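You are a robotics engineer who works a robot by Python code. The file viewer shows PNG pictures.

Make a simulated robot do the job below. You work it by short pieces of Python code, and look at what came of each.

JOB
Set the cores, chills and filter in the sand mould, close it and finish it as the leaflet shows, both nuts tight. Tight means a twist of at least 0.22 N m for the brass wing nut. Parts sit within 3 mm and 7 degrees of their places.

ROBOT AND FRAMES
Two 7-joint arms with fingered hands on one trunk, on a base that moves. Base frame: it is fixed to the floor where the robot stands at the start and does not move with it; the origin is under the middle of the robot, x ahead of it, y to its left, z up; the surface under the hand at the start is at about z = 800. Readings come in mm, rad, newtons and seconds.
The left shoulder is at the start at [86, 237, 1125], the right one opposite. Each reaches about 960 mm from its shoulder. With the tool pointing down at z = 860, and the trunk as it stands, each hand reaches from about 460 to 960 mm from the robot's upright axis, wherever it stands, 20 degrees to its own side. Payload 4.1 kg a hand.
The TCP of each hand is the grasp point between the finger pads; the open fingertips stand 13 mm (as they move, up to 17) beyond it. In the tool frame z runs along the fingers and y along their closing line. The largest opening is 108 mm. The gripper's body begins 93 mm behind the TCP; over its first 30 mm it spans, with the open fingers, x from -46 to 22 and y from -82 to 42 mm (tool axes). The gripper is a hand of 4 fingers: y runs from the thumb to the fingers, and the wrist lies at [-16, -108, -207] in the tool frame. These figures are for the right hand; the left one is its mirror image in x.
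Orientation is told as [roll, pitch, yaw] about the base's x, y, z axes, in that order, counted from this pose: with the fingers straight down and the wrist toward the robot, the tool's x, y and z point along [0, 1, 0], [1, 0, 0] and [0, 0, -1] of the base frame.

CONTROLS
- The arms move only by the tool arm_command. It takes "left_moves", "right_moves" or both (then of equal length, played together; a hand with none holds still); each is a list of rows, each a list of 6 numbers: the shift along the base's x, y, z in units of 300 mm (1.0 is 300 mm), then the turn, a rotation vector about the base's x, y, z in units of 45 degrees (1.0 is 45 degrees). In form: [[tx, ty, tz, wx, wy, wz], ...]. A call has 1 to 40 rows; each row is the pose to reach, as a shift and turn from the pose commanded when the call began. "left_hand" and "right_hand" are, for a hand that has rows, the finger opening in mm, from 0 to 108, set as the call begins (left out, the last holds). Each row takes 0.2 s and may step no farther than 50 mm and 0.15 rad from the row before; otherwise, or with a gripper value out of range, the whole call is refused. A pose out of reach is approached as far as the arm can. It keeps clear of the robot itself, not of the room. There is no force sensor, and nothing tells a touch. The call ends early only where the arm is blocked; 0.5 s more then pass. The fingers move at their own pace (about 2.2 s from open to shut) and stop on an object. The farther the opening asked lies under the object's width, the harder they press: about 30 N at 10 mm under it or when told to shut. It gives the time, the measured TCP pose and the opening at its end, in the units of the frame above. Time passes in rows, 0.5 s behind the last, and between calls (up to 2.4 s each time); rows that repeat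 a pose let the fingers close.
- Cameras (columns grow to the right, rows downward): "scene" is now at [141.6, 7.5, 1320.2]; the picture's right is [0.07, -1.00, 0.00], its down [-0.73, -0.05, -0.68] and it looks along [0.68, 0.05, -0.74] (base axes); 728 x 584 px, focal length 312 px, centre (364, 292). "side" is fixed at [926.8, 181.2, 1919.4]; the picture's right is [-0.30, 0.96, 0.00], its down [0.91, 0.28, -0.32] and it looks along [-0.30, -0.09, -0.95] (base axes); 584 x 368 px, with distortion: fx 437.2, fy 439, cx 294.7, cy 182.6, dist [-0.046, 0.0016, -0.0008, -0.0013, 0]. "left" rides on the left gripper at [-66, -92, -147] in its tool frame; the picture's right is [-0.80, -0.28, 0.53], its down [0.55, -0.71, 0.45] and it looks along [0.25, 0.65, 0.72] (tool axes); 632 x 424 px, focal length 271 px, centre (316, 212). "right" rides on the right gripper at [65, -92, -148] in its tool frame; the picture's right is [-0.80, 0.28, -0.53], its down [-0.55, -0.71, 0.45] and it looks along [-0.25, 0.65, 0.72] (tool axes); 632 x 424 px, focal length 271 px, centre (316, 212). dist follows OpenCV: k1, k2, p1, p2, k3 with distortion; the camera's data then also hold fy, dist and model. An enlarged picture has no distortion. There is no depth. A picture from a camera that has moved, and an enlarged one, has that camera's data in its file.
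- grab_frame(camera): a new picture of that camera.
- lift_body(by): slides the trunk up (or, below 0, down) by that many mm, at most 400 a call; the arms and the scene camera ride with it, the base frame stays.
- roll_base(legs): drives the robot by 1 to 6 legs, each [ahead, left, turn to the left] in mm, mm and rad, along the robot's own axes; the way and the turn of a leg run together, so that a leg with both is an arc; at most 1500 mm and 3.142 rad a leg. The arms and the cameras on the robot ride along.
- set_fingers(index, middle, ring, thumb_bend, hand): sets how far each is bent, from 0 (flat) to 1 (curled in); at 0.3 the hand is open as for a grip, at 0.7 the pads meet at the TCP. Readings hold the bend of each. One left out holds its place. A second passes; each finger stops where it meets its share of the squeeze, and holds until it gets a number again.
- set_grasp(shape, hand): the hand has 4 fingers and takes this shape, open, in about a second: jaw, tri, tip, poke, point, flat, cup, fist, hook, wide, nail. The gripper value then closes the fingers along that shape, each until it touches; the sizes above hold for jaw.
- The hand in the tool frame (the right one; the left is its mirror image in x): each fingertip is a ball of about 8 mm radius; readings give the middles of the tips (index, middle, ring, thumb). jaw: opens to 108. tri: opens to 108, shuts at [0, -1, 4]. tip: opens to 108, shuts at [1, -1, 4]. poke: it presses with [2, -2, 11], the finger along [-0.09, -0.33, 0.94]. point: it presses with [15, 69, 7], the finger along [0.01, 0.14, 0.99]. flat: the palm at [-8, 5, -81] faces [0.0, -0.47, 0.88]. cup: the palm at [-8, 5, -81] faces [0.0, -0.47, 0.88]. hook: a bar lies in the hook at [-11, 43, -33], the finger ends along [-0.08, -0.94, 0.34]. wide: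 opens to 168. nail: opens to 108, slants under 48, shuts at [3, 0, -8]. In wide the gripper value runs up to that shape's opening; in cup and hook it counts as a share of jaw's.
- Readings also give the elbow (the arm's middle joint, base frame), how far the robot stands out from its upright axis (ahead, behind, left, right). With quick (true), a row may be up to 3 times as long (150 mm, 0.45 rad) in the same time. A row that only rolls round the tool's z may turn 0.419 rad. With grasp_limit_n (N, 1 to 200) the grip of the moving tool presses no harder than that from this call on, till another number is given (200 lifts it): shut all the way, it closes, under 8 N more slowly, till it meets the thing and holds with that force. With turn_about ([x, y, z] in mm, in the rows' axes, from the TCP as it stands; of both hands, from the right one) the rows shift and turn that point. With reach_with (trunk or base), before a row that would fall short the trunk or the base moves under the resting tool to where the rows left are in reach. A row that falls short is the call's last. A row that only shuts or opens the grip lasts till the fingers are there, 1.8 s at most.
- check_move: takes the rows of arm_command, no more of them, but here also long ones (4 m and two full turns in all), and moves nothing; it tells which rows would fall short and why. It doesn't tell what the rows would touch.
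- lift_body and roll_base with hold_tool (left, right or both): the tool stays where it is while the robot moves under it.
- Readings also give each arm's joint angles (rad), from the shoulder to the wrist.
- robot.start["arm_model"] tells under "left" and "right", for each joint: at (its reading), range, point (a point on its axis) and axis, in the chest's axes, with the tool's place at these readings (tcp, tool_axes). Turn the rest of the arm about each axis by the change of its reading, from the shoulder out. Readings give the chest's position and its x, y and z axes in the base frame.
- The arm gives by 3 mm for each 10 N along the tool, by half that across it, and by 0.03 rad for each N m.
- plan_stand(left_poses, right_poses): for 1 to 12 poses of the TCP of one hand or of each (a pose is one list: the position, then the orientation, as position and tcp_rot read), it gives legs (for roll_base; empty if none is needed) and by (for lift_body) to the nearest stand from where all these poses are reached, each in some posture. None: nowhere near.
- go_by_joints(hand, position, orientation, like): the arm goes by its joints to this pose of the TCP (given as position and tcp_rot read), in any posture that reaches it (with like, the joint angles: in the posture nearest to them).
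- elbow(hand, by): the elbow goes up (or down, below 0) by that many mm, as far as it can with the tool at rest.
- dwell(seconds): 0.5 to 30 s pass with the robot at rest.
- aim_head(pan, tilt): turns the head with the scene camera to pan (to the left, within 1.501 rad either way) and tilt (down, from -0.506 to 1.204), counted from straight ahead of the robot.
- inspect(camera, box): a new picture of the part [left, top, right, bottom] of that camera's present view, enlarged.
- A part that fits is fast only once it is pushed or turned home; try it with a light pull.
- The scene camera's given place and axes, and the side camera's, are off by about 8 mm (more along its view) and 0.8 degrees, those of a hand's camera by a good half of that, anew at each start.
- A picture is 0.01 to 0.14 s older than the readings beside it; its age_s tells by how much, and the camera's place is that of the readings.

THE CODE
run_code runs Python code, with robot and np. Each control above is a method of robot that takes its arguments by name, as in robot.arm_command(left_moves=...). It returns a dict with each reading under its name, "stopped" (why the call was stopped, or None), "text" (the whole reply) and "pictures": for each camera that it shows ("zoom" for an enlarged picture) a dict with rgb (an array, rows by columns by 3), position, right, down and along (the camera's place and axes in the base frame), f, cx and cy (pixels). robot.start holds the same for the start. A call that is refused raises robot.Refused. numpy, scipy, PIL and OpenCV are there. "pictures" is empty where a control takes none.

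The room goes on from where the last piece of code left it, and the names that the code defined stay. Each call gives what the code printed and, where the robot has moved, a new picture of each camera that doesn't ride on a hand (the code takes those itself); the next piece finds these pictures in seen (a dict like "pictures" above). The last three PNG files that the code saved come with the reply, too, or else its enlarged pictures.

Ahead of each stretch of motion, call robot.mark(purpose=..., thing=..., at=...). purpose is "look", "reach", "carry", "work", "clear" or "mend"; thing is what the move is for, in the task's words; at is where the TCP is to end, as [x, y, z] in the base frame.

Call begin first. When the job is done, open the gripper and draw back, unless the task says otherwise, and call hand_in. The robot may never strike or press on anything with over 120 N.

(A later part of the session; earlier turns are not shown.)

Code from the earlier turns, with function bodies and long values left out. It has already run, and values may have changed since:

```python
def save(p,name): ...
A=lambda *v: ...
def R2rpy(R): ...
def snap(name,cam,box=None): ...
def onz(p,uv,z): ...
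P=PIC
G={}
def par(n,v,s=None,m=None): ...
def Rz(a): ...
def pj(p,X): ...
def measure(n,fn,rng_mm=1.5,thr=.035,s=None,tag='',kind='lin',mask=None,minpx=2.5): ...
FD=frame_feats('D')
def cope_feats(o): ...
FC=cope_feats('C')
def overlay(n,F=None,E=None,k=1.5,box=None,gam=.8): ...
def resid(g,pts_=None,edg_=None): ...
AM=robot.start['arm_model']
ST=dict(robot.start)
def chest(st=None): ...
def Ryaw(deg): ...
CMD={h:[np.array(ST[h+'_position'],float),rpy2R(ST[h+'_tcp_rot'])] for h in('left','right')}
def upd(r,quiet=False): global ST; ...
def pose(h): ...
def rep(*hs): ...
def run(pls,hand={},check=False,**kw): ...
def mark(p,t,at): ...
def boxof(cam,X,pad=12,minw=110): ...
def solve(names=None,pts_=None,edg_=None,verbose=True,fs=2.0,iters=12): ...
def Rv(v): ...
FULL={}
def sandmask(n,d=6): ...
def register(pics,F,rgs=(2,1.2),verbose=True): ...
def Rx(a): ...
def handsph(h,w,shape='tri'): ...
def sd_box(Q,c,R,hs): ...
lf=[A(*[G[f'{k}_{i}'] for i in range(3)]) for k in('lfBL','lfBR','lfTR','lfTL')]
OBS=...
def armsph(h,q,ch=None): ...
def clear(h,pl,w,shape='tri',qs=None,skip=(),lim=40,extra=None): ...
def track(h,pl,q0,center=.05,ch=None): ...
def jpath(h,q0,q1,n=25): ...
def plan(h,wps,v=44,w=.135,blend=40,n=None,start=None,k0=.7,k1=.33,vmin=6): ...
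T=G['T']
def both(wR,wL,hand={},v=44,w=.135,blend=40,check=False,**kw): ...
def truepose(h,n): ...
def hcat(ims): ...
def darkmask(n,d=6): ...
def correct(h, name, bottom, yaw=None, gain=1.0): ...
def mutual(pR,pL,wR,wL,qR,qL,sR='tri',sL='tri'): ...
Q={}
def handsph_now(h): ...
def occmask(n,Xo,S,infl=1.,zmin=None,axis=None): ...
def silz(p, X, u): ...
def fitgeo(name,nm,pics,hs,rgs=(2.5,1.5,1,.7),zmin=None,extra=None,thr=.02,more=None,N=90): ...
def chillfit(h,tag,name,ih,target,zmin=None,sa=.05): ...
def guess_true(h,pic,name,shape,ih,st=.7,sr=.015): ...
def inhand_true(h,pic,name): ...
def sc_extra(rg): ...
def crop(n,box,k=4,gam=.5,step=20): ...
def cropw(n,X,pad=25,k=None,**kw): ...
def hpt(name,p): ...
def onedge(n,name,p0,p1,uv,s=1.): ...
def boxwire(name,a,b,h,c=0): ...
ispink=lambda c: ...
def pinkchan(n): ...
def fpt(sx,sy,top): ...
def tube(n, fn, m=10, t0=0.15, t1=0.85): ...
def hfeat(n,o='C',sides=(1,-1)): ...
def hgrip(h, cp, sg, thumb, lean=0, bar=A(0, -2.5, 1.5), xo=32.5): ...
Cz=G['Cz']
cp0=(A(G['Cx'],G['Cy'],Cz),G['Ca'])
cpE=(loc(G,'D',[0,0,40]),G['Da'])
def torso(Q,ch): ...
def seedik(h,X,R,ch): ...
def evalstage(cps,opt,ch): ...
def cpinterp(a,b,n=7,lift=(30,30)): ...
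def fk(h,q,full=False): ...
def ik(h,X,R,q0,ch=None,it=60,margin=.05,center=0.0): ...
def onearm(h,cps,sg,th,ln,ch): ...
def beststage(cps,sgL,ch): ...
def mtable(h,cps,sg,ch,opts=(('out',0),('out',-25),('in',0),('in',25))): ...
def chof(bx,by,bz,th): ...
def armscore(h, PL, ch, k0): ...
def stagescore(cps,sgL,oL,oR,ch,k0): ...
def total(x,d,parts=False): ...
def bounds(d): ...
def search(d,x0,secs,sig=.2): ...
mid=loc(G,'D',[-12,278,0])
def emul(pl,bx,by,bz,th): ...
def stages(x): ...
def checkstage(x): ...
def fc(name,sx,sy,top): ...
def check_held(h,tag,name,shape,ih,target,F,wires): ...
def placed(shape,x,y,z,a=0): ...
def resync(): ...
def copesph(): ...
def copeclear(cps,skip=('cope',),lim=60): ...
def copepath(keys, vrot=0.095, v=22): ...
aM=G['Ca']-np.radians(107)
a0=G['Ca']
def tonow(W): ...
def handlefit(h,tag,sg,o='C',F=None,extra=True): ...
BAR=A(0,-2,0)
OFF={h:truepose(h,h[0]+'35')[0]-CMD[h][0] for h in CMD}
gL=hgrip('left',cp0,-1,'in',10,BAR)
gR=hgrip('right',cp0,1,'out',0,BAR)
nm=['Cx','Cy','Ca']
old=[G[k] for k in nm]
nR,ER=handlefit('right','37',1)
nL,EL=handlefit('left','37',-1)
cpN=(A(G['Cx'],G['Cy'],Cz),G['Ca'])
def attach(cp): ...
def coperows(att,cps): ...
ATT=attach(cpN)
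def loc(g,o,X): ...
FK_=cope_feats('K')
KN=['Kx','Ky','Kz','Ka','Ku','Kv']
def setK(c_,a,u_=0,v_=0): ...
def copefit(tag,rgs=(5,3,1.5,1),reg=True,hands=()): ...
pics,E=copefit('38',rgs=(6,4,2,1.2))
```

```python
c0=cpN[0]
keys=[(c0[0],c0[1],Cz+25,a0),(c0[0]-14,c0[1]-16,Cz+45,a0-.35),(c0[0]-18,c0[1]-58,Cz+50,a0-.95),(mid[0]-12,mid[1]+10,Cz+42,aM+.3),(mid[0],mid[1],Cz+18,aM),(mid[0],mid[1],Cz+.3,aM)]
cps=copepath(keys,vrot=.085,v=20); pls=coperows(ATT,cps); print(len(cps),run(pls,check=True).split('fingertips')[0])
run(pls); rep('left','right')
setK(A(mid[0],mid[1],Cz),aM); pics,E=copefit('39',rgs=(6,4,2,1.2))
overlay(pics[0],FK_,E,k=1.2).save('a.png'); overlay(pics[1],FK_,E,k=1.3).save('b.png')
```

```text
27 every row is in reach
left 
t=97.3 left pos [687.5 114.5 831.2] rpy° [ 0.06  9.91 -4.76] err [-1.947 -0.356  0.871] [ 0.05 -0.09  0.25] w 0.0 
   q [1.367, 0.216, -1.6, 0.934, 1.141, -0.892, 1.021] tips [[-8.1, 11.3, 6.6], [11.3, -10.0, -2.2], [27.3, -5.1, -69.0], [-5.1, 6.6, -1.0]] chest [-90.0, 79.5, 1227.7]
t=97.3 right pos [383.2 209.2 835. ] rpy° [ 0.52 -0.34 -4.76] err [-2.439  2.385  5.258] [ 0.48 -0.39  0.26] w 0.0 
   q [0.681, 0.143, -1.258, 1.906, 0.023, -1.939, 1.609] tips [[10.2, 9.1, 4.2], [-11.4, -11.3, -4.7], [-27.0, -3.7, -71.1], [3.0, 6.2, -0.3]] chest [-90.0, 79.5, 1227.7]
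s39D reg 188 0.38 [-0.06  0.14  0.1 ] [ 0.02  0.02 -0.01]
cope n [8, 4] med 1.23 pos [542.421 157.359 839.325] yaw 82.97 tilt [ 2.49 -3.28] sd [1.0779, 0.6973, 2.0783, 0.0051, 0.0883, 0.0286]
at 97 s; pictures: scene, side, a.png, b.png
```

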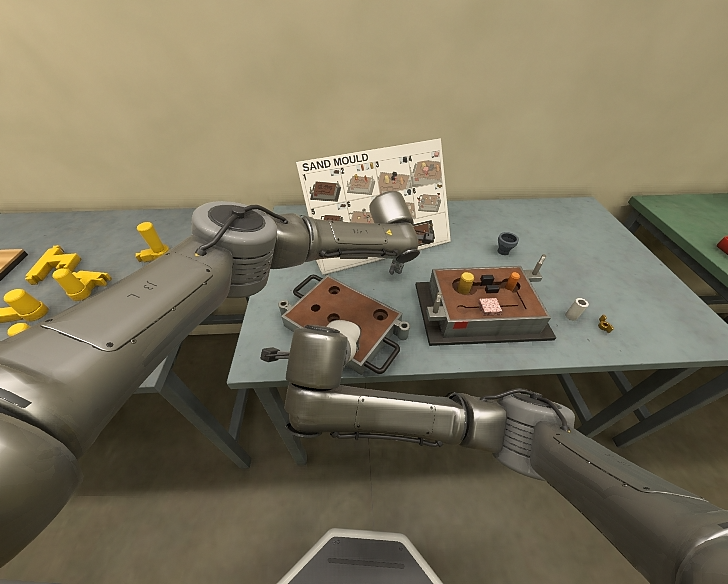

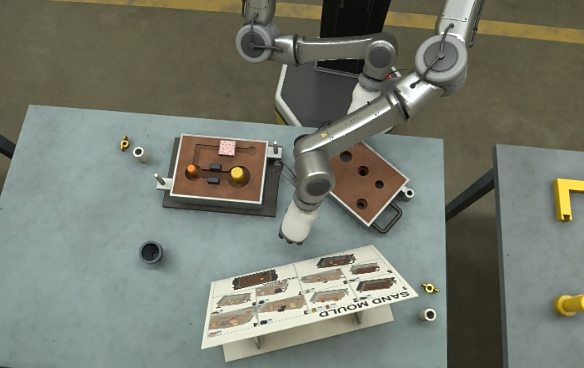

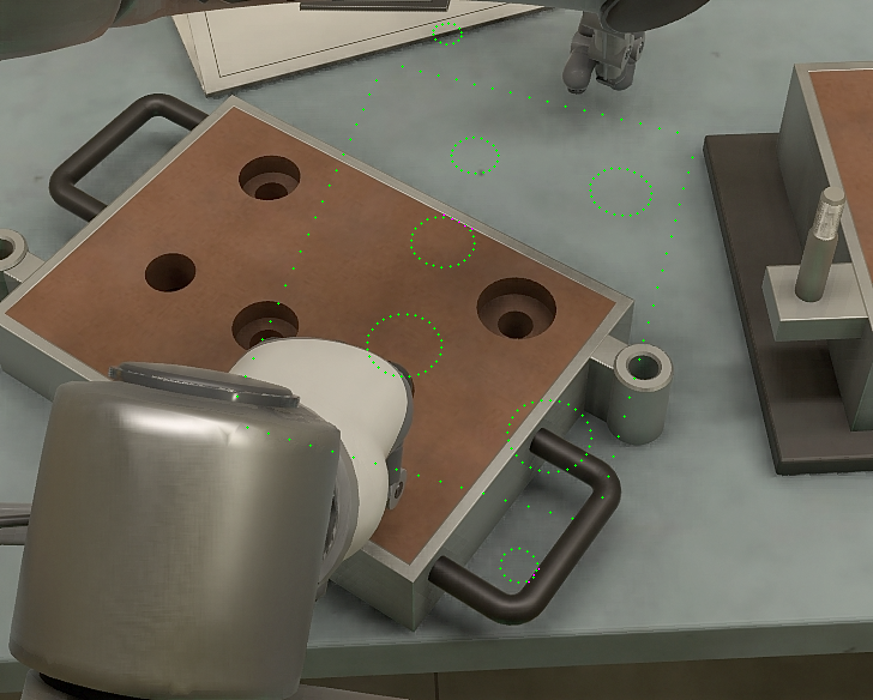

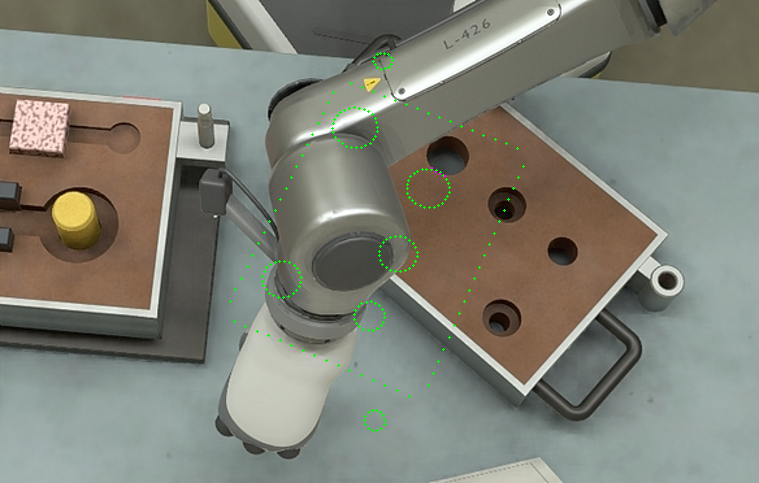

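```python
pa=onz(P['s39'],A(234,107)/1.2,Cz); pb=onz(P['s39'],A(616,302)/1.2,Cz); pc=onz(P['s39'],A(409,564)/1.2,Cz); print(pa,pb,pc)
ay=np.arctan2(*(pb-pa)[1::-1])-np.pi/2+2*np.pi; setK((pa+pc)/2,ay%(2*np.pi)); print(np.degrees(G['Ka']))
pics,E=copefit('40',rgs=(4,2,1.2))
overlay(pics[0],FK_,E,k=1.2).save('a.png'); 
snap('r40f','right'); snap('l40f','left'); hcat([overlay('r40f',k=1),overlay('l40f',k=1)]).save('b.png')
snap('s40l','scene',[250,120,470,300]); q=pj(P['s33f'],np.array(lf)); overlay('s40l',[np.array(lf)],k=1.2).save('c.png')
```

```text
[624.632 292.276 841.735] [531.668  94.016 841.735] [386.497 161.957 841.735]
154.8781146437781
s40D reg 189 0.35 [-0.31  0.05  0.16] [ 0.02  0.01 -0.03]
cope n [160, 140] med 0.31 pos [505.747 227.111 841.712] yaw 154.82 tilt [0.05 0.06] sd [0.0596, 0.0412, 0.083, 0.0006, 0.0009, 0.0013]
at 102 s; pictures: a.png, b.png, c.png
```

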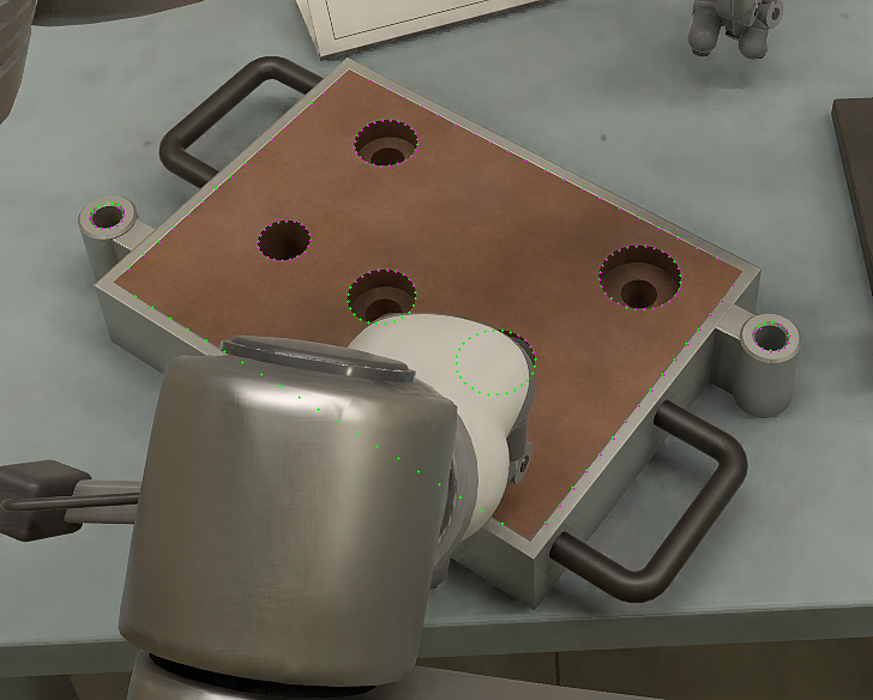

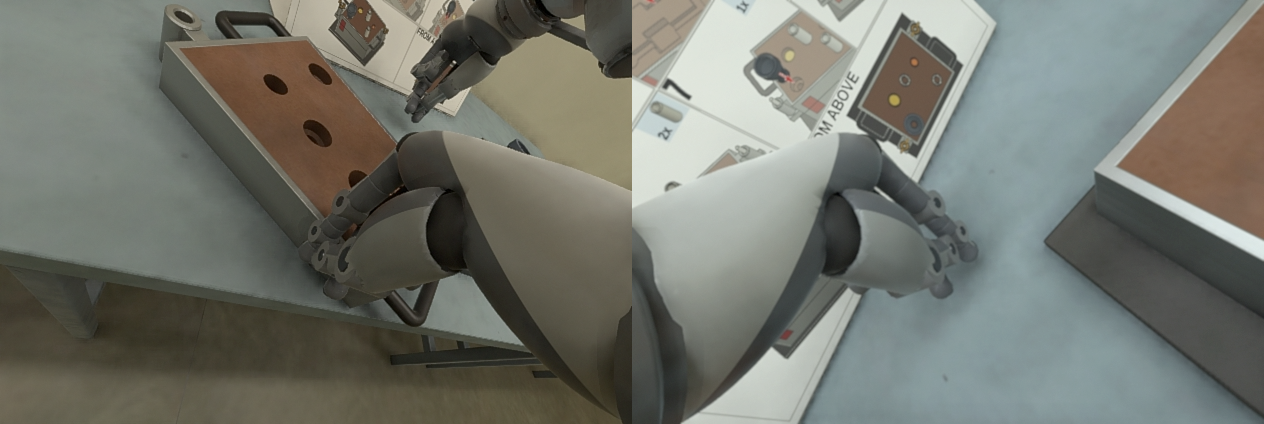

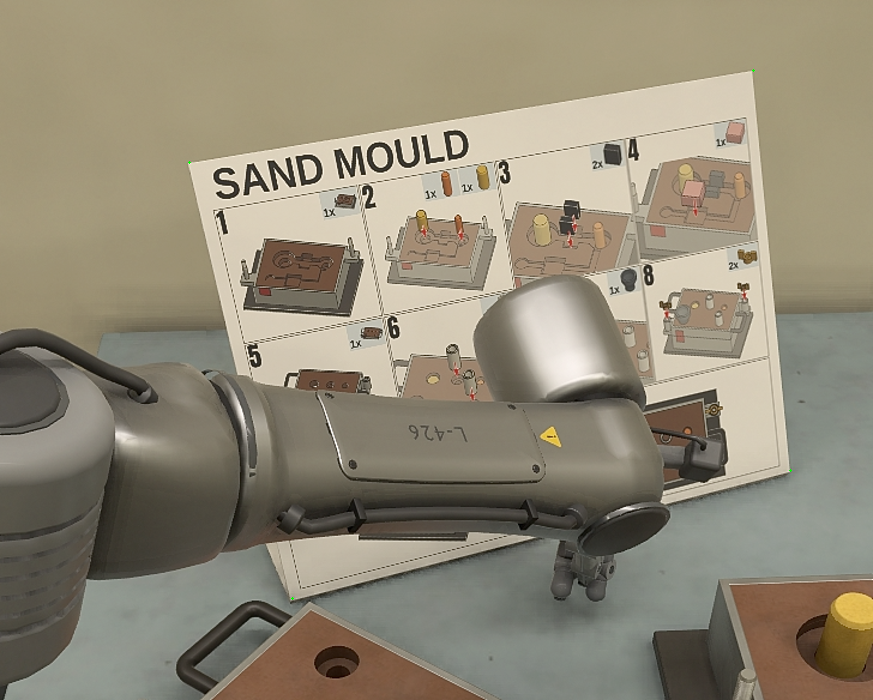

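```python
cp0=(A(G['Kx'],G['Ky'],Cz),G['Ka']); BARD=A(0,-1,-8)
def hgrip(h,cp,sg,thumb,lean=0,bar=BARD,xo=32.5):
    c_,a=cp; yaw=np.degrees(a)+(-90*sg if thumb=='out' else 90*sg); R=Ryaw(yaw)@Rx(np.radians(lean))
    return c_+Rz(a)@A(sg*xo,sg*155,-12)-R@bar,R
aE=G['Da']
def stages2(am,mx=-12,my=278,n=5):
    m=loc(G,'D',[mx,my,0]); m[2]=Cz; cpM=(m,np.radians(am)); side=(loc(G,'D',[-5,300,0])*A(1,1,0)+A(0,0,Cz+60),aE+np.radians(12))
    return cpinterp(cp0,cpM,n-1),cpinterp(cpM,side,n-1)+[(cpE[0]+A(0,120,75),aE),cpE]
def total(x,d,parts=False):
    bx,by,bz,th,am,l1,r1,l2,r2=x; ch=chof(bx,by,bz,np.radians(th)); s1,s2=stages2(102+am)
    a=stagescore(s1,-1,('in',l1),('out',r1),ch,0); b=stagescore(s2,1,('out',l2),('in',r2),ch,-1)
    return (a,b) if parts else min(a[0],b[0])+.1*(a[0]+b[0])
def bounds(d): return np.array([(-260,20),(-120,260),(-100,300),(-25,25),(-30,25),(8,28),(-20,-12),(-20,-12),(8,28)],float)
for x in ([-95,80,110,6,-17,12,-14,-14,15],[-95,80,110,6,-8,12,-14,-14,15],[-140,120,110,6,-15,12,-14,-14,12]): print(x,total(x,-1,True))
xN=search(-1,[-130,100,110,8,-15,12,-14,-14,12],45,.2)
```

```text
[-95, 80, 110, 6, -17, 12, -14, -14, 15] ((np.float64(-0.9905271198870597), (0.51, -0.99, 84)), (np.float64(-0.7811262532963675), (-0.78, 0.41, 163)))
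[-95, 80, 110, 6, -8, 12, -14, -14, 15] ((np.float64(-1.0805836603942427), (0.52, -1.08, 120)), (np.float64(-1.1011829833296323), (-1.1, 0.41, 166)))
[-140, 120, 110, 6, -15, 12, -14, -14, 12] ((np.float64(-1.0080171067904018), (-0.44, -1.01, 18)), (np.float64(-0.7986891665662126), (-0.8, 0.46, 154)))
-1 258 0.12 [-97. -54. 200.  10. -30.  10. -12. -15.  16.] ((np.float64(0.09361867386064428), (0.3, 0.09, 68)), (np.float64(0.15572893556042777), (0.18, 0.16, 167)))
at 102 s; pictures: none, as the robot has not moved
```

```python
SEEDS={'N':[[1.2,.9,-1.0,1.7,1.1,-1.2,j] for j in(-2.2,0,2.2)],'F':[[1.2,.9,-1.0,1.7,-1.9,1.2,j] for j in(-2.2,0,2.2)]}
def branchscore(h,PL,ch,br):
    best=(-9,None,None); rg=np.array(AM[h]['range']); S=handsph(h,12); k=len(PL)//2; seen_=[]
    for q0 in SEEDS[br]:
        q,e=ik(h,*PL[k],q0,ch,center=.15,it=50)
        if e>2 or (q[5]<0)!=(br=='N') or any(abs(q-s_).max()<.4 for s_ in seen_): continue
        seen_.append(q); qa,ea=track(h,PL[k:],q,center=.15,ch=ch); qb,eb=track(h,PL[:k][::-1],q,center=.15,ch=ch); qs=np.vstack([qb[::-1],qa]); es=np.r_[eb,ea]
        mg=np.minimum(qs-rg[:,0],rg[:,1]-qs); mg[:,3]=np.minimum(mg[:,3],qs[:,3]-.3)
        W=[np.vstack([np.c_[S[:,:3]@R.T+X,S[:,3]],armsph(h,q_,ch)]) for (X,R),q_ in zip(PL,qs)]
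        tc=min(torso(w[:-4],ch) for w in W); low=min((w[-10:,2]-w[-10:,3]).min() for w in W)
        sc=min(mg.min(),abs(qs[:,5]).min()-.2,(tc-10)/100,(low-T-100)/100)-es.max()/200
        if sc>best[0]: best=(sc,W,qs)
    return best
def tab(x):
    bx,by,bz,th,am=x; ch=chof(bx,by,bz,np.radians(th)); s1,s2=stages2(102+am); print('stand',x)
    for nm_,s,sgL in(('S1',s1,-1),('S2',s2,1)):
        for h,sg in(('left',sgL),('right',-sgL)):
            print('  ',nm_,h,' | '.join(f"in{ln} "+' '.join(f"{br}{branchscore(h,[hgrip(h,cp,sg,'in',ln) for cp in s],ch,br)[0]:5.2f}" for br in 'NF') for ln in(10,20,30,40)))
for x in([-95,80,110,6,-10],[-40,40,110,6,-10],[0,0,110,0,-10],[-40,40,0,6,-10],[-40,140,60,6,-10]): tab(x)
```

```text
stand [-95, 80, 110, 6, -10]
   S1 left in10 N 0.52 F 0.10 | in20 N-0.27 F-0.35 | in30 N-9.00 F-9.00 | in40 N-9.00 F-9.00
   S1 right in10 N 0.46 F 0.53 | in20 N 0.53 F 0.63 | in30 N 0.40 F 0.71 | in40 N 0.30 F 0.68
   S2 left in10 N-9.00 F-1.30 | in20 N-9.00 F 0.03 | in30 N-2.51 F 0.31 | in40 N-2.01 F 0.47
   S2 right in10 N 0.36 F 0.27 | in20 N 0.40 F-0.23 | in30 N-0.37 F-0.39 | in40 N-0.31 F-0.91
stand [-40, 40, 110, 6, -10]
   S1 left in10 N 0.49 F 0.61 | in20 N 0.60 F 0.38 | in30 N 0.51 F-0.04 | in40 N 0.12 F-0.50
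   S1 right in10 N 0.53 F 0.55 | in20 N 0.49 F 0.62 | in30 N 0.36 F 0.61 | in40 N 0.26 F 0.58
   S2 left in10 N-9.00 F 0.43 | in20 N-9.00 F 0.53 | in30 N-9.00 F 0.54 | in40 N-2.29 F 0.42
   S2 right in10 N 0.21 F 0.52 | in20 N 0.30 F 0.27 | in30 N 0.38 F-0.23 | in40 N-0.31 F-0.60
stand [0, 0, 110, 0, -10]
   S1 left in10 N 0.49 F 0.66 | in20 N 0.62 F 0.70 | in30 N 0.70 F 0.48 | in40 N 0.68 F 0.27
   S1 right in10 N 0.41 F 0.38 | in20 N 0.42 F 0.39 | in30 N 0.41 F 0.37 | in40 N 0.35 F 0.35
   S2 left in10 N-9.00 F 0.46 | in20 N-9.00 F 0.45 | in30 N-9.00 F 0.34 | in40 N-2.56 F 0.23
   S2 right in10 N 0.16 F 0.43 | in20 N 0.24 F 0.15 | in30 N 0.09 F-1.12 | in40 N-0.47 F-0.67
stand [-40, 40, 0, 6, -10]
   S1 left in10 N 0.51 F 0.65 | in20 N 0.60 F 0.52 | in30 N 0.65 F 0.25 | in40 N 0.21 F-0.15
   S1 right in10 N 0.48 F 0.53 | in20 N 0.41 F 0.60 | in30 N 0.26 F 0.67 | in40 N 0.14 F 0.54
   S2 left in10 N-9.00 F 0.37 | in20 N-9.00 F 0.46 | in30 N-9.00 F 0.46 | in40 N-9.00 F 0.34
   S2 right in10 N 0.21 F 0.44 | in20 N 0.28 F 0.46 | in30 N 0.37 F 0.14 | in40 N 0.01 F-0.10
stand [-40, 140, 60, 6, -10]
   S1 left in10 N 0.44 F 0.52 | in20 N 0.55 F 0.25 | in30 N 0.31 F-0.76 | in40 N 0.02 F-0.54
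   S1 right in10 N 0.36 F 0.54 | in20 N 0.21 F 0.62 | in30 N 0.09 F 0.49 | in40 N-0.17 F 0.37
   S2 left in10 N-0.60 F-0.01 | in20 N-0.44 F 0.34 | in30 N-0.39 F 0.54 | in40 N-0.40 F 0.44
   S2 right in10 N 0.26 F 0.51 | in20 N 0.36 F 0.56 | in30 N 0.47 F 0.40 | in40 N 0.54 F-0.02
at 102 s; pictures: none, as the robot has not moved
```

```python
def stagescore2(cps,sgL,lL,lR,brL,brR,ch):
    a,WL,qL=branchscore('left',[hgrip('left',cp,sgL,'in',lL) for cp in cps],ch,brL); b,WR,qR=branchscore('right',[hgrip('right',cp,-sgL,'in',lR) for cp in cps],ch,brR)
    if WL is None or WR is None: return -1,(a,b)
    mu=min((np.linalg.norm(u_[:,None,:3]-v_[None,:,:3],axis=2)-u_[:,None,3]-v_[None,:,3]).min() for u_,v_ in zip(WL,WR))
    return min(a,b,mu/150),(round(float(a),2),round(float(b),2),int(mu),qL[[0,-1]].round(2).tolist(),qR[[0,-1]].round(2).tolist())
def total(x,d,parts=False):
    bx,by,bz,th,am,l1,r1,l2,r2=x; ch=chof(bx,by,bz,np.radians(th)); s1,s2=stages2(102+am)
    a=stagescore2(s1,-1,l1,r1,'N','N',ch); b=stagescore2(s2,1,l2,r2,'F','N',ch)
    return (a,b) if parts else min(a[0],b[0])+.1*(a[0]+b[0])
def bounds(d): return np.array([(-45,20),(-60,120),(0,150),(-10,12),(-22,15),(15,28),(15,28),(15,28),(15,28)],float)
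print(total([0,0,0,0,-10,20,22,22,22],-1,True))
xN=search(-1,[-20,40,50,0,-10,20,22,22,24],45,.25)
```

```text
((np.float64(0.3362230721340649), (0.52, 0.48, 50, [[1.23, 1.28, -1.47, 1.99, 1.23, -1.39, 2.18], [1.35, 0.8, -1.44, 1.66, 1.22, -1.23, 1.25]], [[1.69, 0.28, -1.58, 2.03, 1.74, -1.4, -2.25], [1.66, 0.1, -1.48, 1.81, 1.79, -1.25, -1.22]])), (np.float64(0.30188696580781216), (0.33, 0.34, 45, [[1.41, 1.09, -1.64, 2.18, -1.44, 1.24, 1.33], [1.77, 0.64, -1.78, 1.41, -1.29, 1.45, -0.33]], [[1.59, 0.16, -1.57, 1.1, 1.43, -1.21, 1.26], [1.64, 1.15, -1.72, 2.01, 1.54, -1.4, 2.53]])))
-1 173 0.49 [-16.  80.  84.  -4.  -9.  20.  23.  24.  27.] ((np.float64(0.40730523296095783), (0.56, 0.41, 61, [[1.01, 1.11, -1.36, 1.93, 1.06, -1.44, 2.32], [1.22, 0.64, -1.42, 1.49, 1.08, -1.21, 1.32]], [[1.53, 0.35, -1.74, 2.07, 1.51, -1.34, -2.33], [1.46, 0.17, -1.6, 1.89, 1.57, -1.25, -1.29]])), (np.float64(0.405632247275939), (0.41, 0.41, 64, [[1.22, 0.85, -1.58, 2.03, -1.65, 1.24, 1.51], [1.61, 0.49, -1.72, 1.24, -1.39, 1.41, -0.27]], [[1.43, 0.07, -1.52, 0.83, 1.42, -1.18, 0.97], [1.34, 1.11, -1.55, 1.8, 1.41, -1.33, 2.28]])))
at 102 s; pictures: none, as the robot has not moved
```

```python
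xN=A(-8,55,60,-3,-10,20,23,23,25); print(total(xN,-1,True))
OBS['cope']=lambda Q_:sd_box(Q_,loc(G,'K',[0,0,-20]),Rz(G['Ka']),A(86,116,20))
OBS['hand+']=lambda Q_:sd_box(Q_,loc(G,'K',[32.5,155,-12]),Rz(G['Ka']),A(43,5.5,5.5)); OBS['hand-']=lambda Q_:sd_box(Q_,loc(G,'K',[-32.5,-155,-12]),Rz(G['Ka']),A(43,5.5,5.5))
BARD=A(0,-1,-7)
g1={'left':hgrip('left',cp0,-1,'in',20,BARD),'right':hgrip('right',cp0,1,'in',23,BARD)}
bx0,by0,th0=ST['robot x, y, heading']; tgtB=A(-8+1.5,55+1,0); dth=np.radians(-3)-.003-th0; dz=-50
def before(X,R): return A(bx0,by0,0)+Rz(-dth)@(X-A(0,0,dz)-tgtB),Rz(-dth)@R
PW={}
for h in g1:
    X,R=g1[h]; Xw,Rw=before(X-R[:,2]*95,R); X0,R0_=CMD[h]
    PW[h]=[(X0+A(0,0,95) if h=='right' else X0+A(-25,0,110),None),(Xw,Rw)]; print(h,Xw,np.degrees(R2rpy(Rw)))
n=max(len(plan(h,PW[h])) for h in PW); pls={h:plan(h,PW[h],n=n) for h in PW}
for h in pls:
    Q[h],es=track(h,pls[h],ST[h+'_joint angles'],center=.12); print(h,len(pls[h]),es.max(),Q[h][-1],clear(h,pls[h][1:],20,qs=Q[h][1:],lim=60))
print(mutual(pls['right'],pls['left'],20,20,Q['right'],Q['left'])); print(run(pls,check=True))
leg=Rz(-dth/2)@Rz(-th0)@(tgtB-A(bx0,by0,0)); print(leg,dth)
```

```text
((np.float64(0.4090152959216611), (0.54, 0.41, 61, [[1.07, 1.18, -1.39, 1.97, 1.11, -1.42, 2.29], [1.25, 0.7, -1.43, 1.57, 1.11, -1.22, 1.31]], [[1.58, 0.32, -1.7, 2.08, 1.57, -1.35, -2.29], [1.52, 0.14, -1.57, 1.88, 1.63, -1.24, -1.24]])), (np.float64(0.32448657338751075), (0.36, 0.32, 53, [[1.26, 0.93, -1.59, 2.1, -1.6, 1.24, 1.47], [1.65, 0.55, -1.74, 1.32, -1.37, 1.42, -0.27]], [[1.48, 0.12, -1.55, 0.98, 1.4, -1.18, 1.12], [1.41, 1.13, -1.58, 1.89, 1.42, -1.37, 2.37]])))
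left [467.325 503.154 962.086] [ 0.    20.    74.066]
right [301.507 159.115 960.349] [   0.      23.    -105.934]
left 19 0.007919005928759878 [ 1.318  1.31  -1.498  1.992  1.313 -1.417  2.196] {'table': (37.5, 0, 0)}
right 19 206.43196732973635 [ 2.609 -0.028 -2.243  2.094  2.812 -0.481  2.952] {'table': (38.9, 0, 0), 'cope': (-0.7, 0, 7)}
[ 55.  61.  68.  79.  81.  87.  76.  65.  55.  36.  29.  40.  66.  93. 119. 143. 156. 167. 171.]
right hand would fall short: row 11, 12, 13, 14, 15, 16, 17, 18, 19 (row 11: joint 6, 7 at its end (1 is at the shoulder); short by 9.0 mm and 0.157 rad; another posture of the arm reaches the last pose; with reach_with the robot looks for a place from which the rows are in reach)
left fingertips at the last pose, as now bent (base frame): [[480.0, 503.0, 955.0], [454.0, 499.0, 968.0], [445.0, 527.0, 1027.0], [475.0, 513.0, 961.0]]
right fingertips at the last pose, as now bent (base frame): [[309.0, 152.0, 954.0], [293.0, 170.0, 970.0], [269.0, 147.0, 1024.0], [303.0, 154.0, 959.0]]
[ 85.914 -28.184   0.   ] -0.1613598775598299
at 104 s; pictures: scene, side
```

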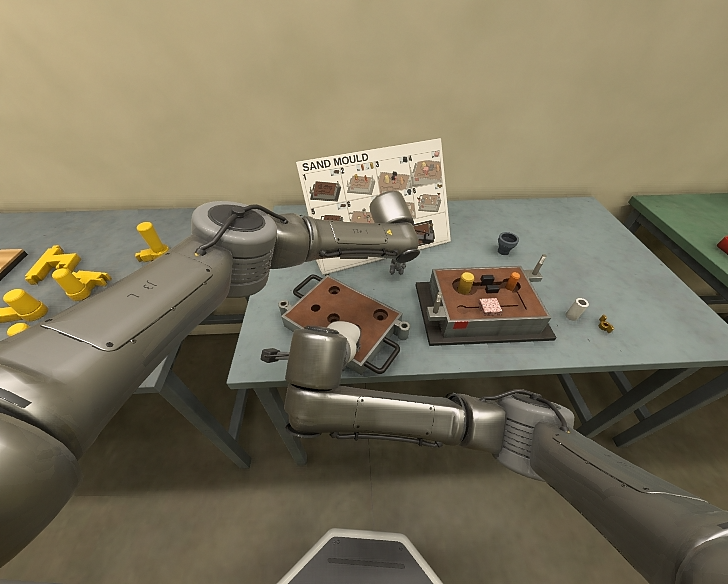

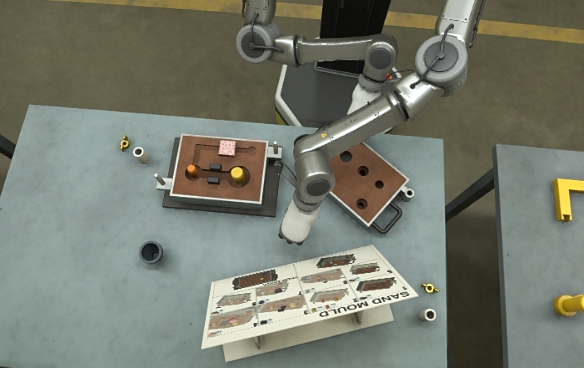

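```python
XR,RR_=CMD['right']; wR=[(XR+A(0,0,60),None),(XR+A(-10,-15,125),Ryaw(5)@Rx(np.radians(10)))]
n=max(len(plan('right',wR)),len(plan('left',PW['left']))); pls={'right':plan('right',wR,n=n),'left':plan('left',PW['left'],n=n)}
for h in pls:
    Q[h],es=track(h,pls[h],ST[h+'_joint angles'],center=.12); print(h,len(pls[h]),es.max(),Q[h][-1])
print(mutual(pls['right'],pls['left'],20,20,Q['right'],Q['left'])); t=run(pls,check=True); print(t[:80])
qT,e=ik('right',*PW['right'][-1],[1.58,0.32,-1.7,2.08,1.57,-1.35,-2.29],center=.1); print(qT,e)
pl,qs=jpath('right',Q['right'][-1],qT); print(np.array([p[0] for p in pl]).round(0)[::4],clear('right',pl,20,qs=qs,lim=90),min(torso(np.c_[handsph('right',20)[:,:3]@R.T+X,handsph('right',20)[:,3]],chest()) for X,R in pl))
if t.startswith('every'):
    mark('mend','upper mould half',g1['right'][0])
    run(pls,{'left':20,'right':20}); rep('left','right')
```

```text
right 19 0.08738000694249162 [ 1.614  0.504 -1.673  2.222  0.999 -1.45   2.169]
left 19 0.007919005928759878 [ 1.318  1.31  -1.498  1.992  1.313 -1.417  2.196]
[ 57.  69.  88. 110. 118. 114. 101.  85.  77.  79.  85.  87.  96. 106. 115. 123. 129. 133. 135.]
every row is in reach
left fingertips at the last pose, as now bent (base frame)
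[ 1.729  0.476 -1.59   2.26   1.743 -1.371 -2.272] 0.0060791759438539985
[[376. 192. 955.]
 [356. 155. 953.]
 [354. 126. 960.]
 [360. 116. 968.]
 [360. 125. 969.]
 [342. 144. 964.]
 [302. 159. 960.]] {} 170.7770075559373
t=110.8 left pos [466.3 502.  962.9] rpy° [-0.23 20.11 73.74] err [-1.025 -1.154  0.814] [-0.17 -0.18 -0.25] w 20.1 
   q [1.312, 1.323, -1.48, 2.023, 1.306, -1.426, 2.211] tips [[-8.6, 17.6, 4.7], [9.2, 17.3, 4.5], [27.5, -7.2, -59.6], [1.1, -18.4, 3.6]] chest [-88.6, 81.8, 1227.1]
t=110.8 right pos [375.6 192.8 954.9] rpy° [-0.11 10.37  4.76] err [-0.039  0.985  0.158] [-0.14  0.36 -0.22] w 20.8 
   q [1.33, 0.464, -1.405, 2.225, 0.901, -1.751, 2.0] tips [[10.5, 17.9, 4.2], [-10.5, 16.7, 4.2], [-27.5, -6.7, -59.8], [-0.4, -17.5, 3.0]] chest [-88.6, 81.8, 1227.1]
at 111 s; pictures: scene, side
```

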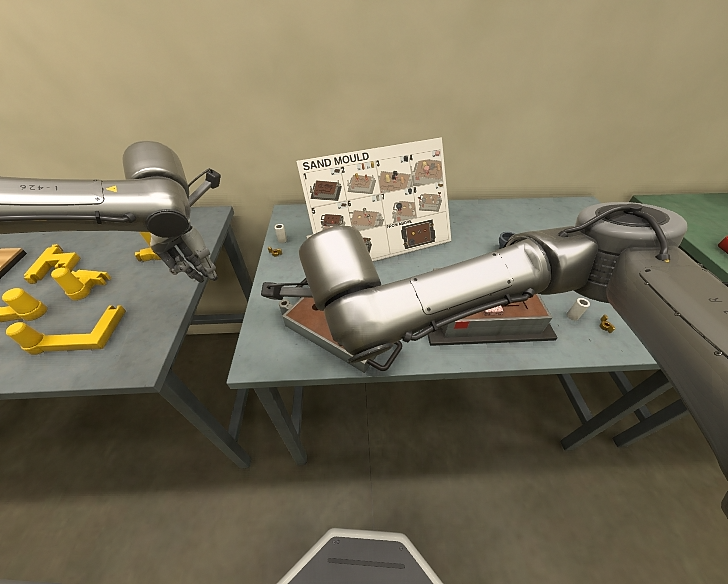

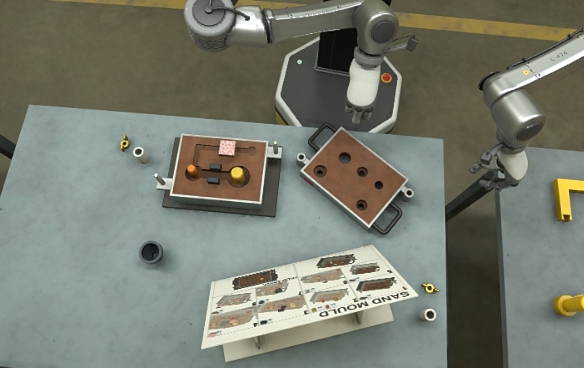

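```python
def byjoints(h,X,R,like):
    r=upd(robot.go_by_joints(hand=h,position=[float(v) for v in X],orientation=[float(v) for v in R2rpy(R)],like=[float(v) for v in like])); CMD[h]=[np.array(X,float),R.copy()]; return r
byjoints('right',*PW['right'][-1],qT); rep('right')
upd(robot.roll_base(legs=[[float(leg[0]),float(leg[1]),float(dth)]])); upd(robot.lift_body(by=dz)); resync(); rep('left','right'); print(ST['robot x, y, heading'])
setK(*cp0); pics,E=copefit('41',rgs=(3,1.5,1))
cp0=(A(G['Kx'],G['Ky'],Cz),G['Ka']); setK(*cp0)
g1={'left':hgrip('left',cp0,-1,'in',20,BARD),'right':hgrip('right',cp0,1,'in',23,BARD)}
wp={h:[(g1[h][0]-g1[h][1][:,2]*36,g1[h][1])] for h in g1}
print(both(wp['right'],wp['left'],check=True)[:100])
both(wp['right'],wp['left'],v=25); rep('left','right')
nR,ER=handlefit('right','42',1,'K',FK_); nL,EL=handlefit('left','42',-1,'K',FK_)
hcat([overlay(nR,hfeat(nR,'K',(1,)),ER,k=1),overlay(nL,hfeat(nL,'K',(-1,)),EL,k=1)]).save('a.png')
```

```text
t=115.3 right pos [301.5 159.2 961.7] rpy° [   0.06   22.8  -105.71] err [-0.007  0.085  1.351] [-0.2  0.   0.2] w 20.8 
   q [1.696, 0.478, -1.567, 2.279, 1.719, -1.405, -2.251] tips [[10.5, 17.9, 4.2], [-10.5, 16.7, 4.2], [-27.5, -6.7, -59.8], [-0.4, -17.5, 3.0]] chest [-88.7, 82.1, 1232.1]
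t=118.3 left pos [615.5 379.5 913.3] rpy° [-0.11 20.05 64.46] err [0. 0. 0.] [0. 0. 0.] w 20.1 
   q [1.3, 1.314, -1.478, 2.012, 1.299, -1.428, 2.21] tips [[-8.6, 17.6, 4.7], [9.2, 17.3, 4.5], [27.5, -7.2, -59.6], [1.1, -18.4, 3.6]] chest [-3.1, 53.8, 1183.4]
t=118.3 right pos [394.4  68.4 910.8] rpy° [   0.23   22.98 -114.99] err [0. 0. 0.] [0. 0. 0.] w 20.8 
   q [1.693, 0.476, -1.569, 2.278, 1.714, -1.405, -2.25] tips [[10.5, 17.9, 4.2], [-10.5, 16.7, 4.2], [-27.5, -6.7, -59.8], [-0.4, -17.5, 3.0]] chest [-3.1, 53.8, 1183.4]
[-6.3, 55.1, -0.056]
s41D reg 106 0.28 [-0.28 -0.48  0.51] [-0.05  0.04 -0.01]
cope n [157, 210] med 0.23 pos [509.944 226.01  841.628] yaw 156.34 tilt [-0.15 -0.04] sd [0.0408, 0.0395, 0.0721, 0.0005, 0.001, 0.0011]
every row is in reach
left fingertips at the last pose, as now bent (base frame): [[620.0, 375.0, 84
t=120.4 left pos [605.8 363.2 856.2] rpy° [ 0.   20.05 66.29] err [-0.481 -1.679 -0.444] [-0.05  0.02 -0.05] w 20.1 
   q [1.213, 1.248, -1.504, 2.011, 1.203, -1.389, 2.316] tips [[-8.6, 17.6, 4.7], [9.2, 17.3, 4.5], [27.5, -7.2, -59.6], [1.1, -18.4, 3.6]] chest [-2.6, 53.9, 1183.4]
t=120.4 right pos [415.   84.4 855. ] rpy° [  -0.17   22.8  -113.67] err [ 1.952 -1.465 -1.039] [-0.12  0.22  0.06] w 20.8 
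   q [1.611, 0.398, -1.649, 2.154, 1.604, -1.382, -2.323] tips [[10.5, 17.9, 4.2], [-10.5, 16.7, 4.2], [-27.5, -6.7, -59.8], [-0.4, -17.5, 3.0]] chest [-2.6, 53.9, 1183.4]
right 91 true-read [-0.878  0.196  1.409] true-cmd [ 1.074 -1.269  0.37 ] bar in tool [-1.388 -1.654 29.625]
left 78 true-read [ 0.616 -2.289 -0.662] true-cmd [ 0.135 -3.968 -1.106] bar in tool [ 1.731  2.023 26.733]
at 120 s; pictures: scene, side, a.png
```

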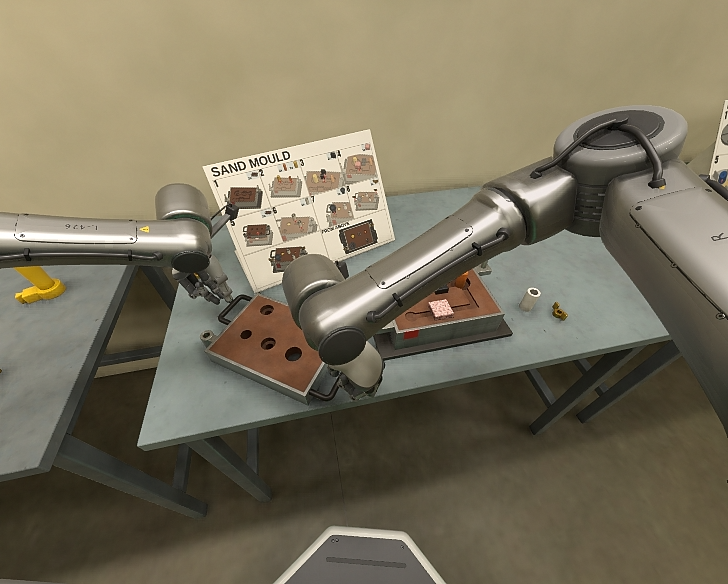

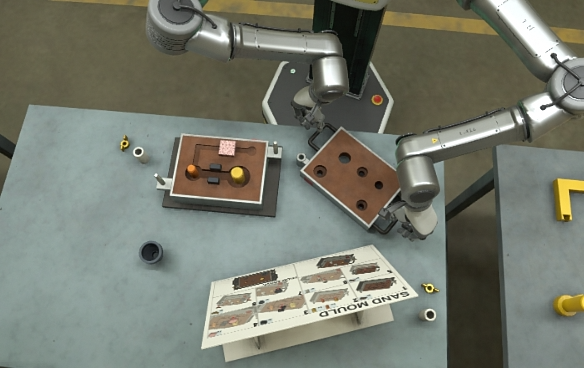

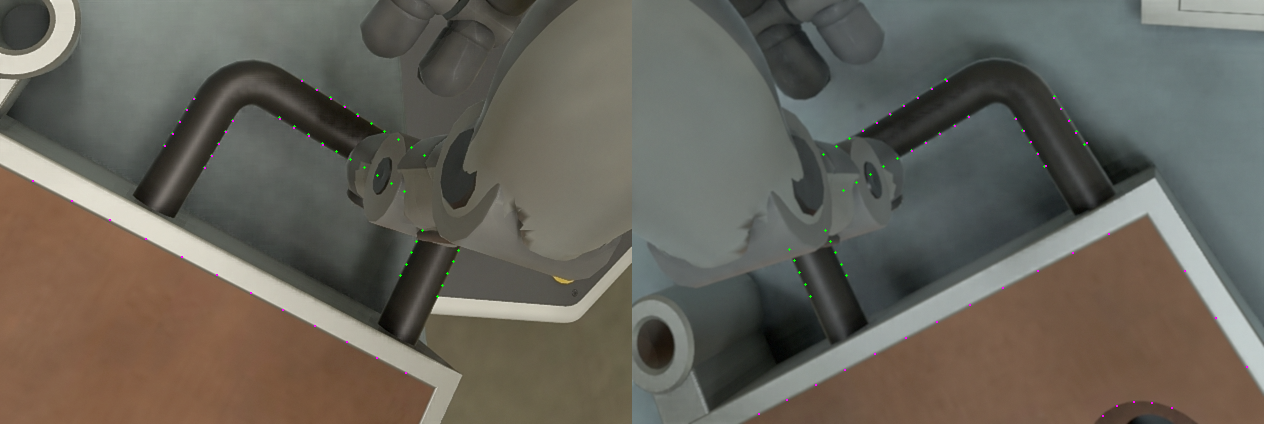

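```python
def slidein(tags,sgs,bar=A(0,-.5,-7)):
    wp={}
    for h in tags:
        X,R=truepose(h,tags[h]); b=R.T@(loc(G,'K',[sgs[h]*32.5,sgs[h]*155,-12])-X); d=b-bar; X0,R0_=CMD[h]
        wp[h]=[(X0+R@A(d[0],d[1],7),None),(X0+R@d,None)]
    both(wp['right'],wp['left'],v=11,blend=3); rep('left','right')
slidein({'right':'r42','left':'l42'},{'right':1,'left':-1})
nR,ER=handlefit('right','43',1,'K',FK_); nL,EL=handlefit('left','43',-1,'K',FK_)
run({h:[tuple(CMD[h])]*4 for h in CMD},{'left':1,'right':1}); rep('left','right')
nR,ER=handlefit('right','44',1,'K',FK_); nL,EL=handlefit('left','44',-1,'K',FK_)
hcat([overlay(nR,None,ER,k=1),overlay(nL,None,EL,k=1)]).save('a.png')
FULL['scene']=snap('s44f','scene'); FULL['side']=snap('d44f','side')
for n,sg in(('s44a',1),('s44b',-1)): snap(n,'scene',boxof('scene',loc(G,'K',[[sg*32,sg*160,0]]),10,122))
hcat([overlay('s44a',k=1),overlay('s44b',k=1)]).save('b.png')
```

```text
t=121.8 left pos [600.4 355.9 822. ] rpy° [ 0.   20.05 66.29] err [-0.615 -1.228 -2.094] [-0.05  0.02 -0.05] w 20.1 
   q [1.166, 1.204, -1.534, 1.993, 1.136, -1.353, 2.36] tips [[-8.6, 17.6, 4.7], [9.2, 17.3, 4.5], [27.5, -7.2, -59.6], [1.1, -18.4, 3.6]] chest [-3.8, 54.2, 1185.5]
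t=121.8 right pos [418.6  98.8 822.4] rpy° [  -0.17   22.8  -113.67] err [ 0.83  -1.624 -0.316] [-0.12  0.22  0.06] w 20.8 
   q [1.562, 0.335, -1.693, 2.077, 1.546, -1.363, -2.332] tips [[10.5, 17.9, 4.2], [-10.5, 16.7, 4.2], [-27.5, -6.7, -59.8], [-0.4, -17.5, 3.0]] chest [-3.8, 54.2, 1185.5]
right 82 true-read [0.4   0.775 0.25 ] true-cmd [ 1.23  -0.849 -0.067] bar in tool [ 0.027 -0.262 -7.576]
left 63 true-read [ 0.41  -1.487 -0.685] true-cmd [-0.206 -2.715 -2.78 ] bar in tool [-0.813 -2.022 -8.226]
t=124.1 left pos [598.  353.2 818.6] rpy° [ 0.11 20.28 66.29] err [-3.015 -3.928 -5.494] [-0.22  0.21 -0.08] w 0.0 
   q [1.161, 1.203, -1.538, 2.002, 1.131, -1.353, 2.368] tips [[-9.4, 2.3, 2.8], [11.7, -1.4, 0.7], [27.4, -4.1, -71.0], [-1.5, -5.0, 1.4]] chest [-2.1, 55.5, 1185.4]
t=124.1 right pos [420.3 100.7 819.3] rpy° [  -0.29   22.92 -113.85] err [ 2.53   0.276 -3.416] [ 0.03  0.27 -0.07] w 0.1 
   q [1.56, 0.328, -1.696, 2.07, 1.543, -1.363, -2.33] tips [[9.7, 3.4, 4.6], [-9.9, 0.6, 0.6], [-27.0, -5.7, -71.3], [2.1, -4.6, 1.1]] chest [-2.1, 55.5, 1185.4]
right 78 true-read [-1.922  0.385 -0.386] true-cmd [ 0.607  0.66  -3.802] bar in tool [  1.186  -0.69  -11.461]
left 59 true-read [-0.273 -1.617  0.386] true-cmd [-3.288 -5.545 -5.108] bar in tool [ -2.452   0.736 -11.739]
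at 124 s; pictures: scene, side, a.png, b.png
```

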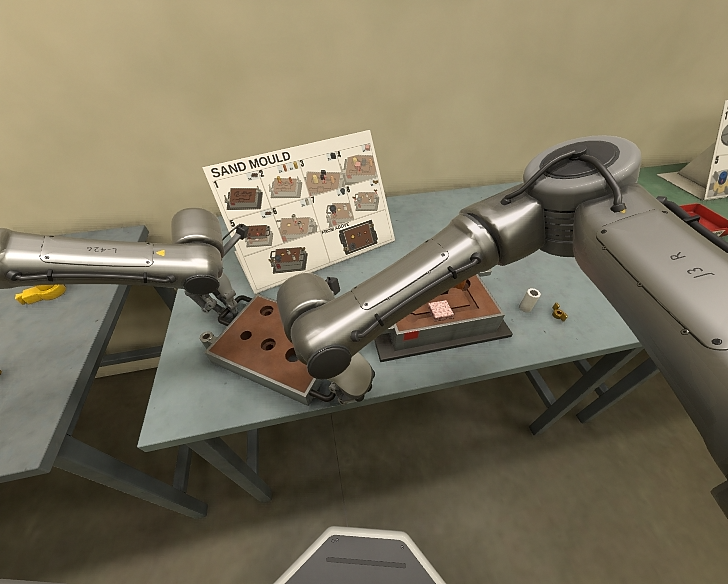

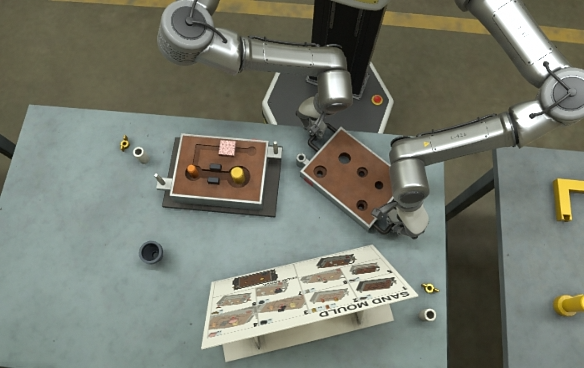

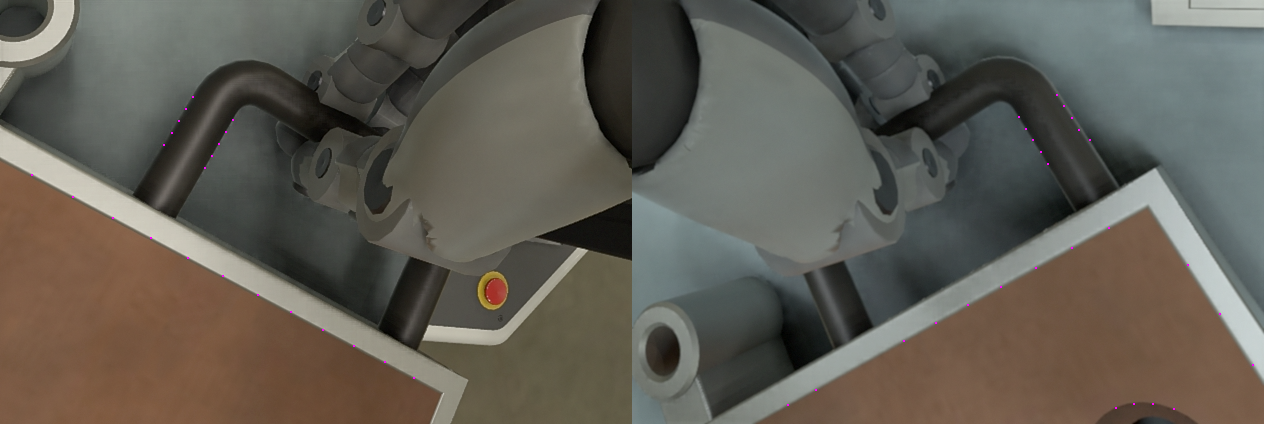

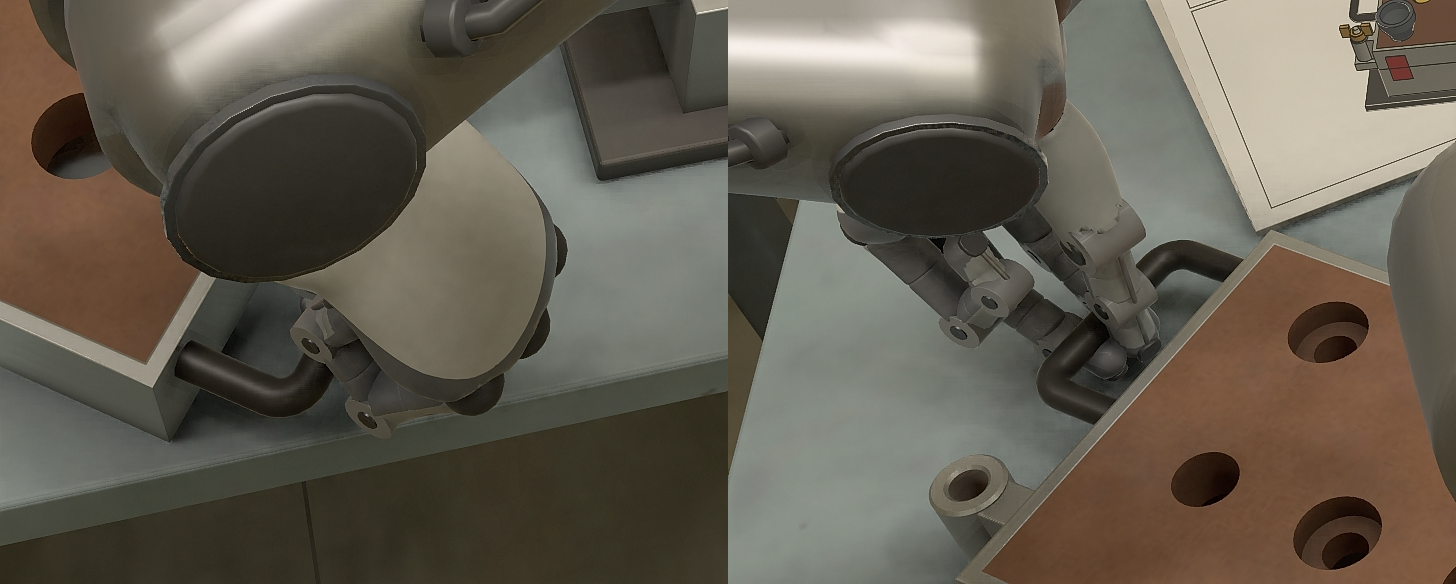

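```python
ATT=attach(cp0)
mark('carry','upper mould half',coperows(ATT,[(mid,np.radians(92))])['right'][0][0])
run(coperows(ATT,[(cp0[0]+A(0,0,z),cp0[1]) for z in(1.5,4,7,10,12.5,14)])); rep('left','right')
setK(cp0[0]+A(0,0,12),cp0[1]); pics,E=copefit('45',rgs=(5,3,1.5,1))
def barin():
    for h,sg in SG.items():
        X,R=pose(h); print(h,'bar in tool',R.T@(loc(G,'K',[sg*32.5,sg*155,-12])-X),end='  ')
    print()
SG={'right':1,'left':-1}; barin()
aM=np.radians(92); K0=loc(G,'K',[0,0,0])
keys=[(*cp0[0][:2],Cz+14,cp0[1]),(cp0[0][0]-4,cp0[0][1]-26,Cz+17,cp0[1]-.35),(mid[0]-10,mid[1]+10,Cz+17,aM+.3),(mid[0],mid[1],Cz+11,aM+.02),(mid[0],mid[1],Cz,aM)]
cps=copepath(keys,vrot=.04,v=9); pls=coperows(ATT,cps); print(len(cps),copeclear(cps,skip=('cope','hand+','hand-')))
for h in pls:
    Q[h],es=track(h,pls[h],ST[h+'_joint angles'],center=.05); print(h,es.max(),Q[h][-1],clear(h,pls[h],0,qs=Q[h],skip=('cope','hand+','hand-'),lim=60))
print(mutual(pls['right'],pls['left'],5,5,Q['right'],Q['left'])); print(run(pls,check=True)[:200])
overlay(pics[0],FK_,E,k=1.2).save('a.png')
```

```text
t=125.8 left pos [597.5 354.6 829.2] rpy° [ 0.29 20.45 66.46] err [-3.515 -2.528 -8.894] [-0.31  0.43  0.03] w 0.0 
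   q [1.175, 1.218, -1.527, 2.018, 1.154, -1.367, 2.361] tips [[-9.0, 2.5, 4.6], [10.1, -2.6, 0.9], [27.4, -4.1, -71.0], [-1.0, -3.2, 0.7]] chest [-0.0, 54.1, 1186.0]
t=125.8 right pos [420.5 101.4 832.1] rpy° [  -0.4    23.15 -113.96] err [ 2.73   0.976 -4.616] [ 0.28  0.28 -0.14] w 0.1 
   q [1.578, 0.34, -1.674, 2.082, 1.569, -1.372, -2.332] tips [[9.9, 3.3, 3.5], [-9.3, -2.1, 0.5], [-26.5, -3.7, -71.0], [2.2, -4.3, 1.3]] chest [-0.0, 54.1, 1186.0]
s45D reg 91 0.36 [-0.21 -0.37  0.39] [-0.05  0.04 -0.02]
cope n [104, 178] med 0.29 pos [510.771 227.528 853.607] yaw 157.18 tilt [-0.67  0.29] sd [0.0502, 0.0511, 0.0905, 0.0006, 0.0013, 0.0015]
right bar in tool [  1.77   -0.983 -12.07 ]  left bar in tool [ -1.744   0.186 -11.223]  
30 {'table': (-0.3, 29), 'leaf': (27.7, 2), 'drag': (58.1, 29), 'pinL': (53.8, 0)}
left 0.005715891218566053 [ 1.311  0.72  -1.531  1.577  1.149 -1.148  1.344] {'table': (7.5, 29, 0), 'leaf': (15.3, 7, 4)}
right 0.00051667051630982 [ 1.535  0.125 -1.591  1.875  1.628 -1.213 -1.238] {'table': (5.8, 29, 0)}
[109. 107. 106. 105. 104. 102. 102. 101. 100.  99.  99.  98.  98.  97.  97.  97.  98.  98.  98.  99.  97.  94.  90.  87.  84.  79.  74.  69.  68.  67.]
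every row is in reach
left fingertips at the last pose, as now bent (base frame): [[694.0, 125.0, 819.0], [690.0, 144.0, 823.0], [712.0, 162.0, 891.0], [690.0, 132.0, 823.0]]
right fingertips at the l
at 126 s; pictures: scene, side, a.png
```

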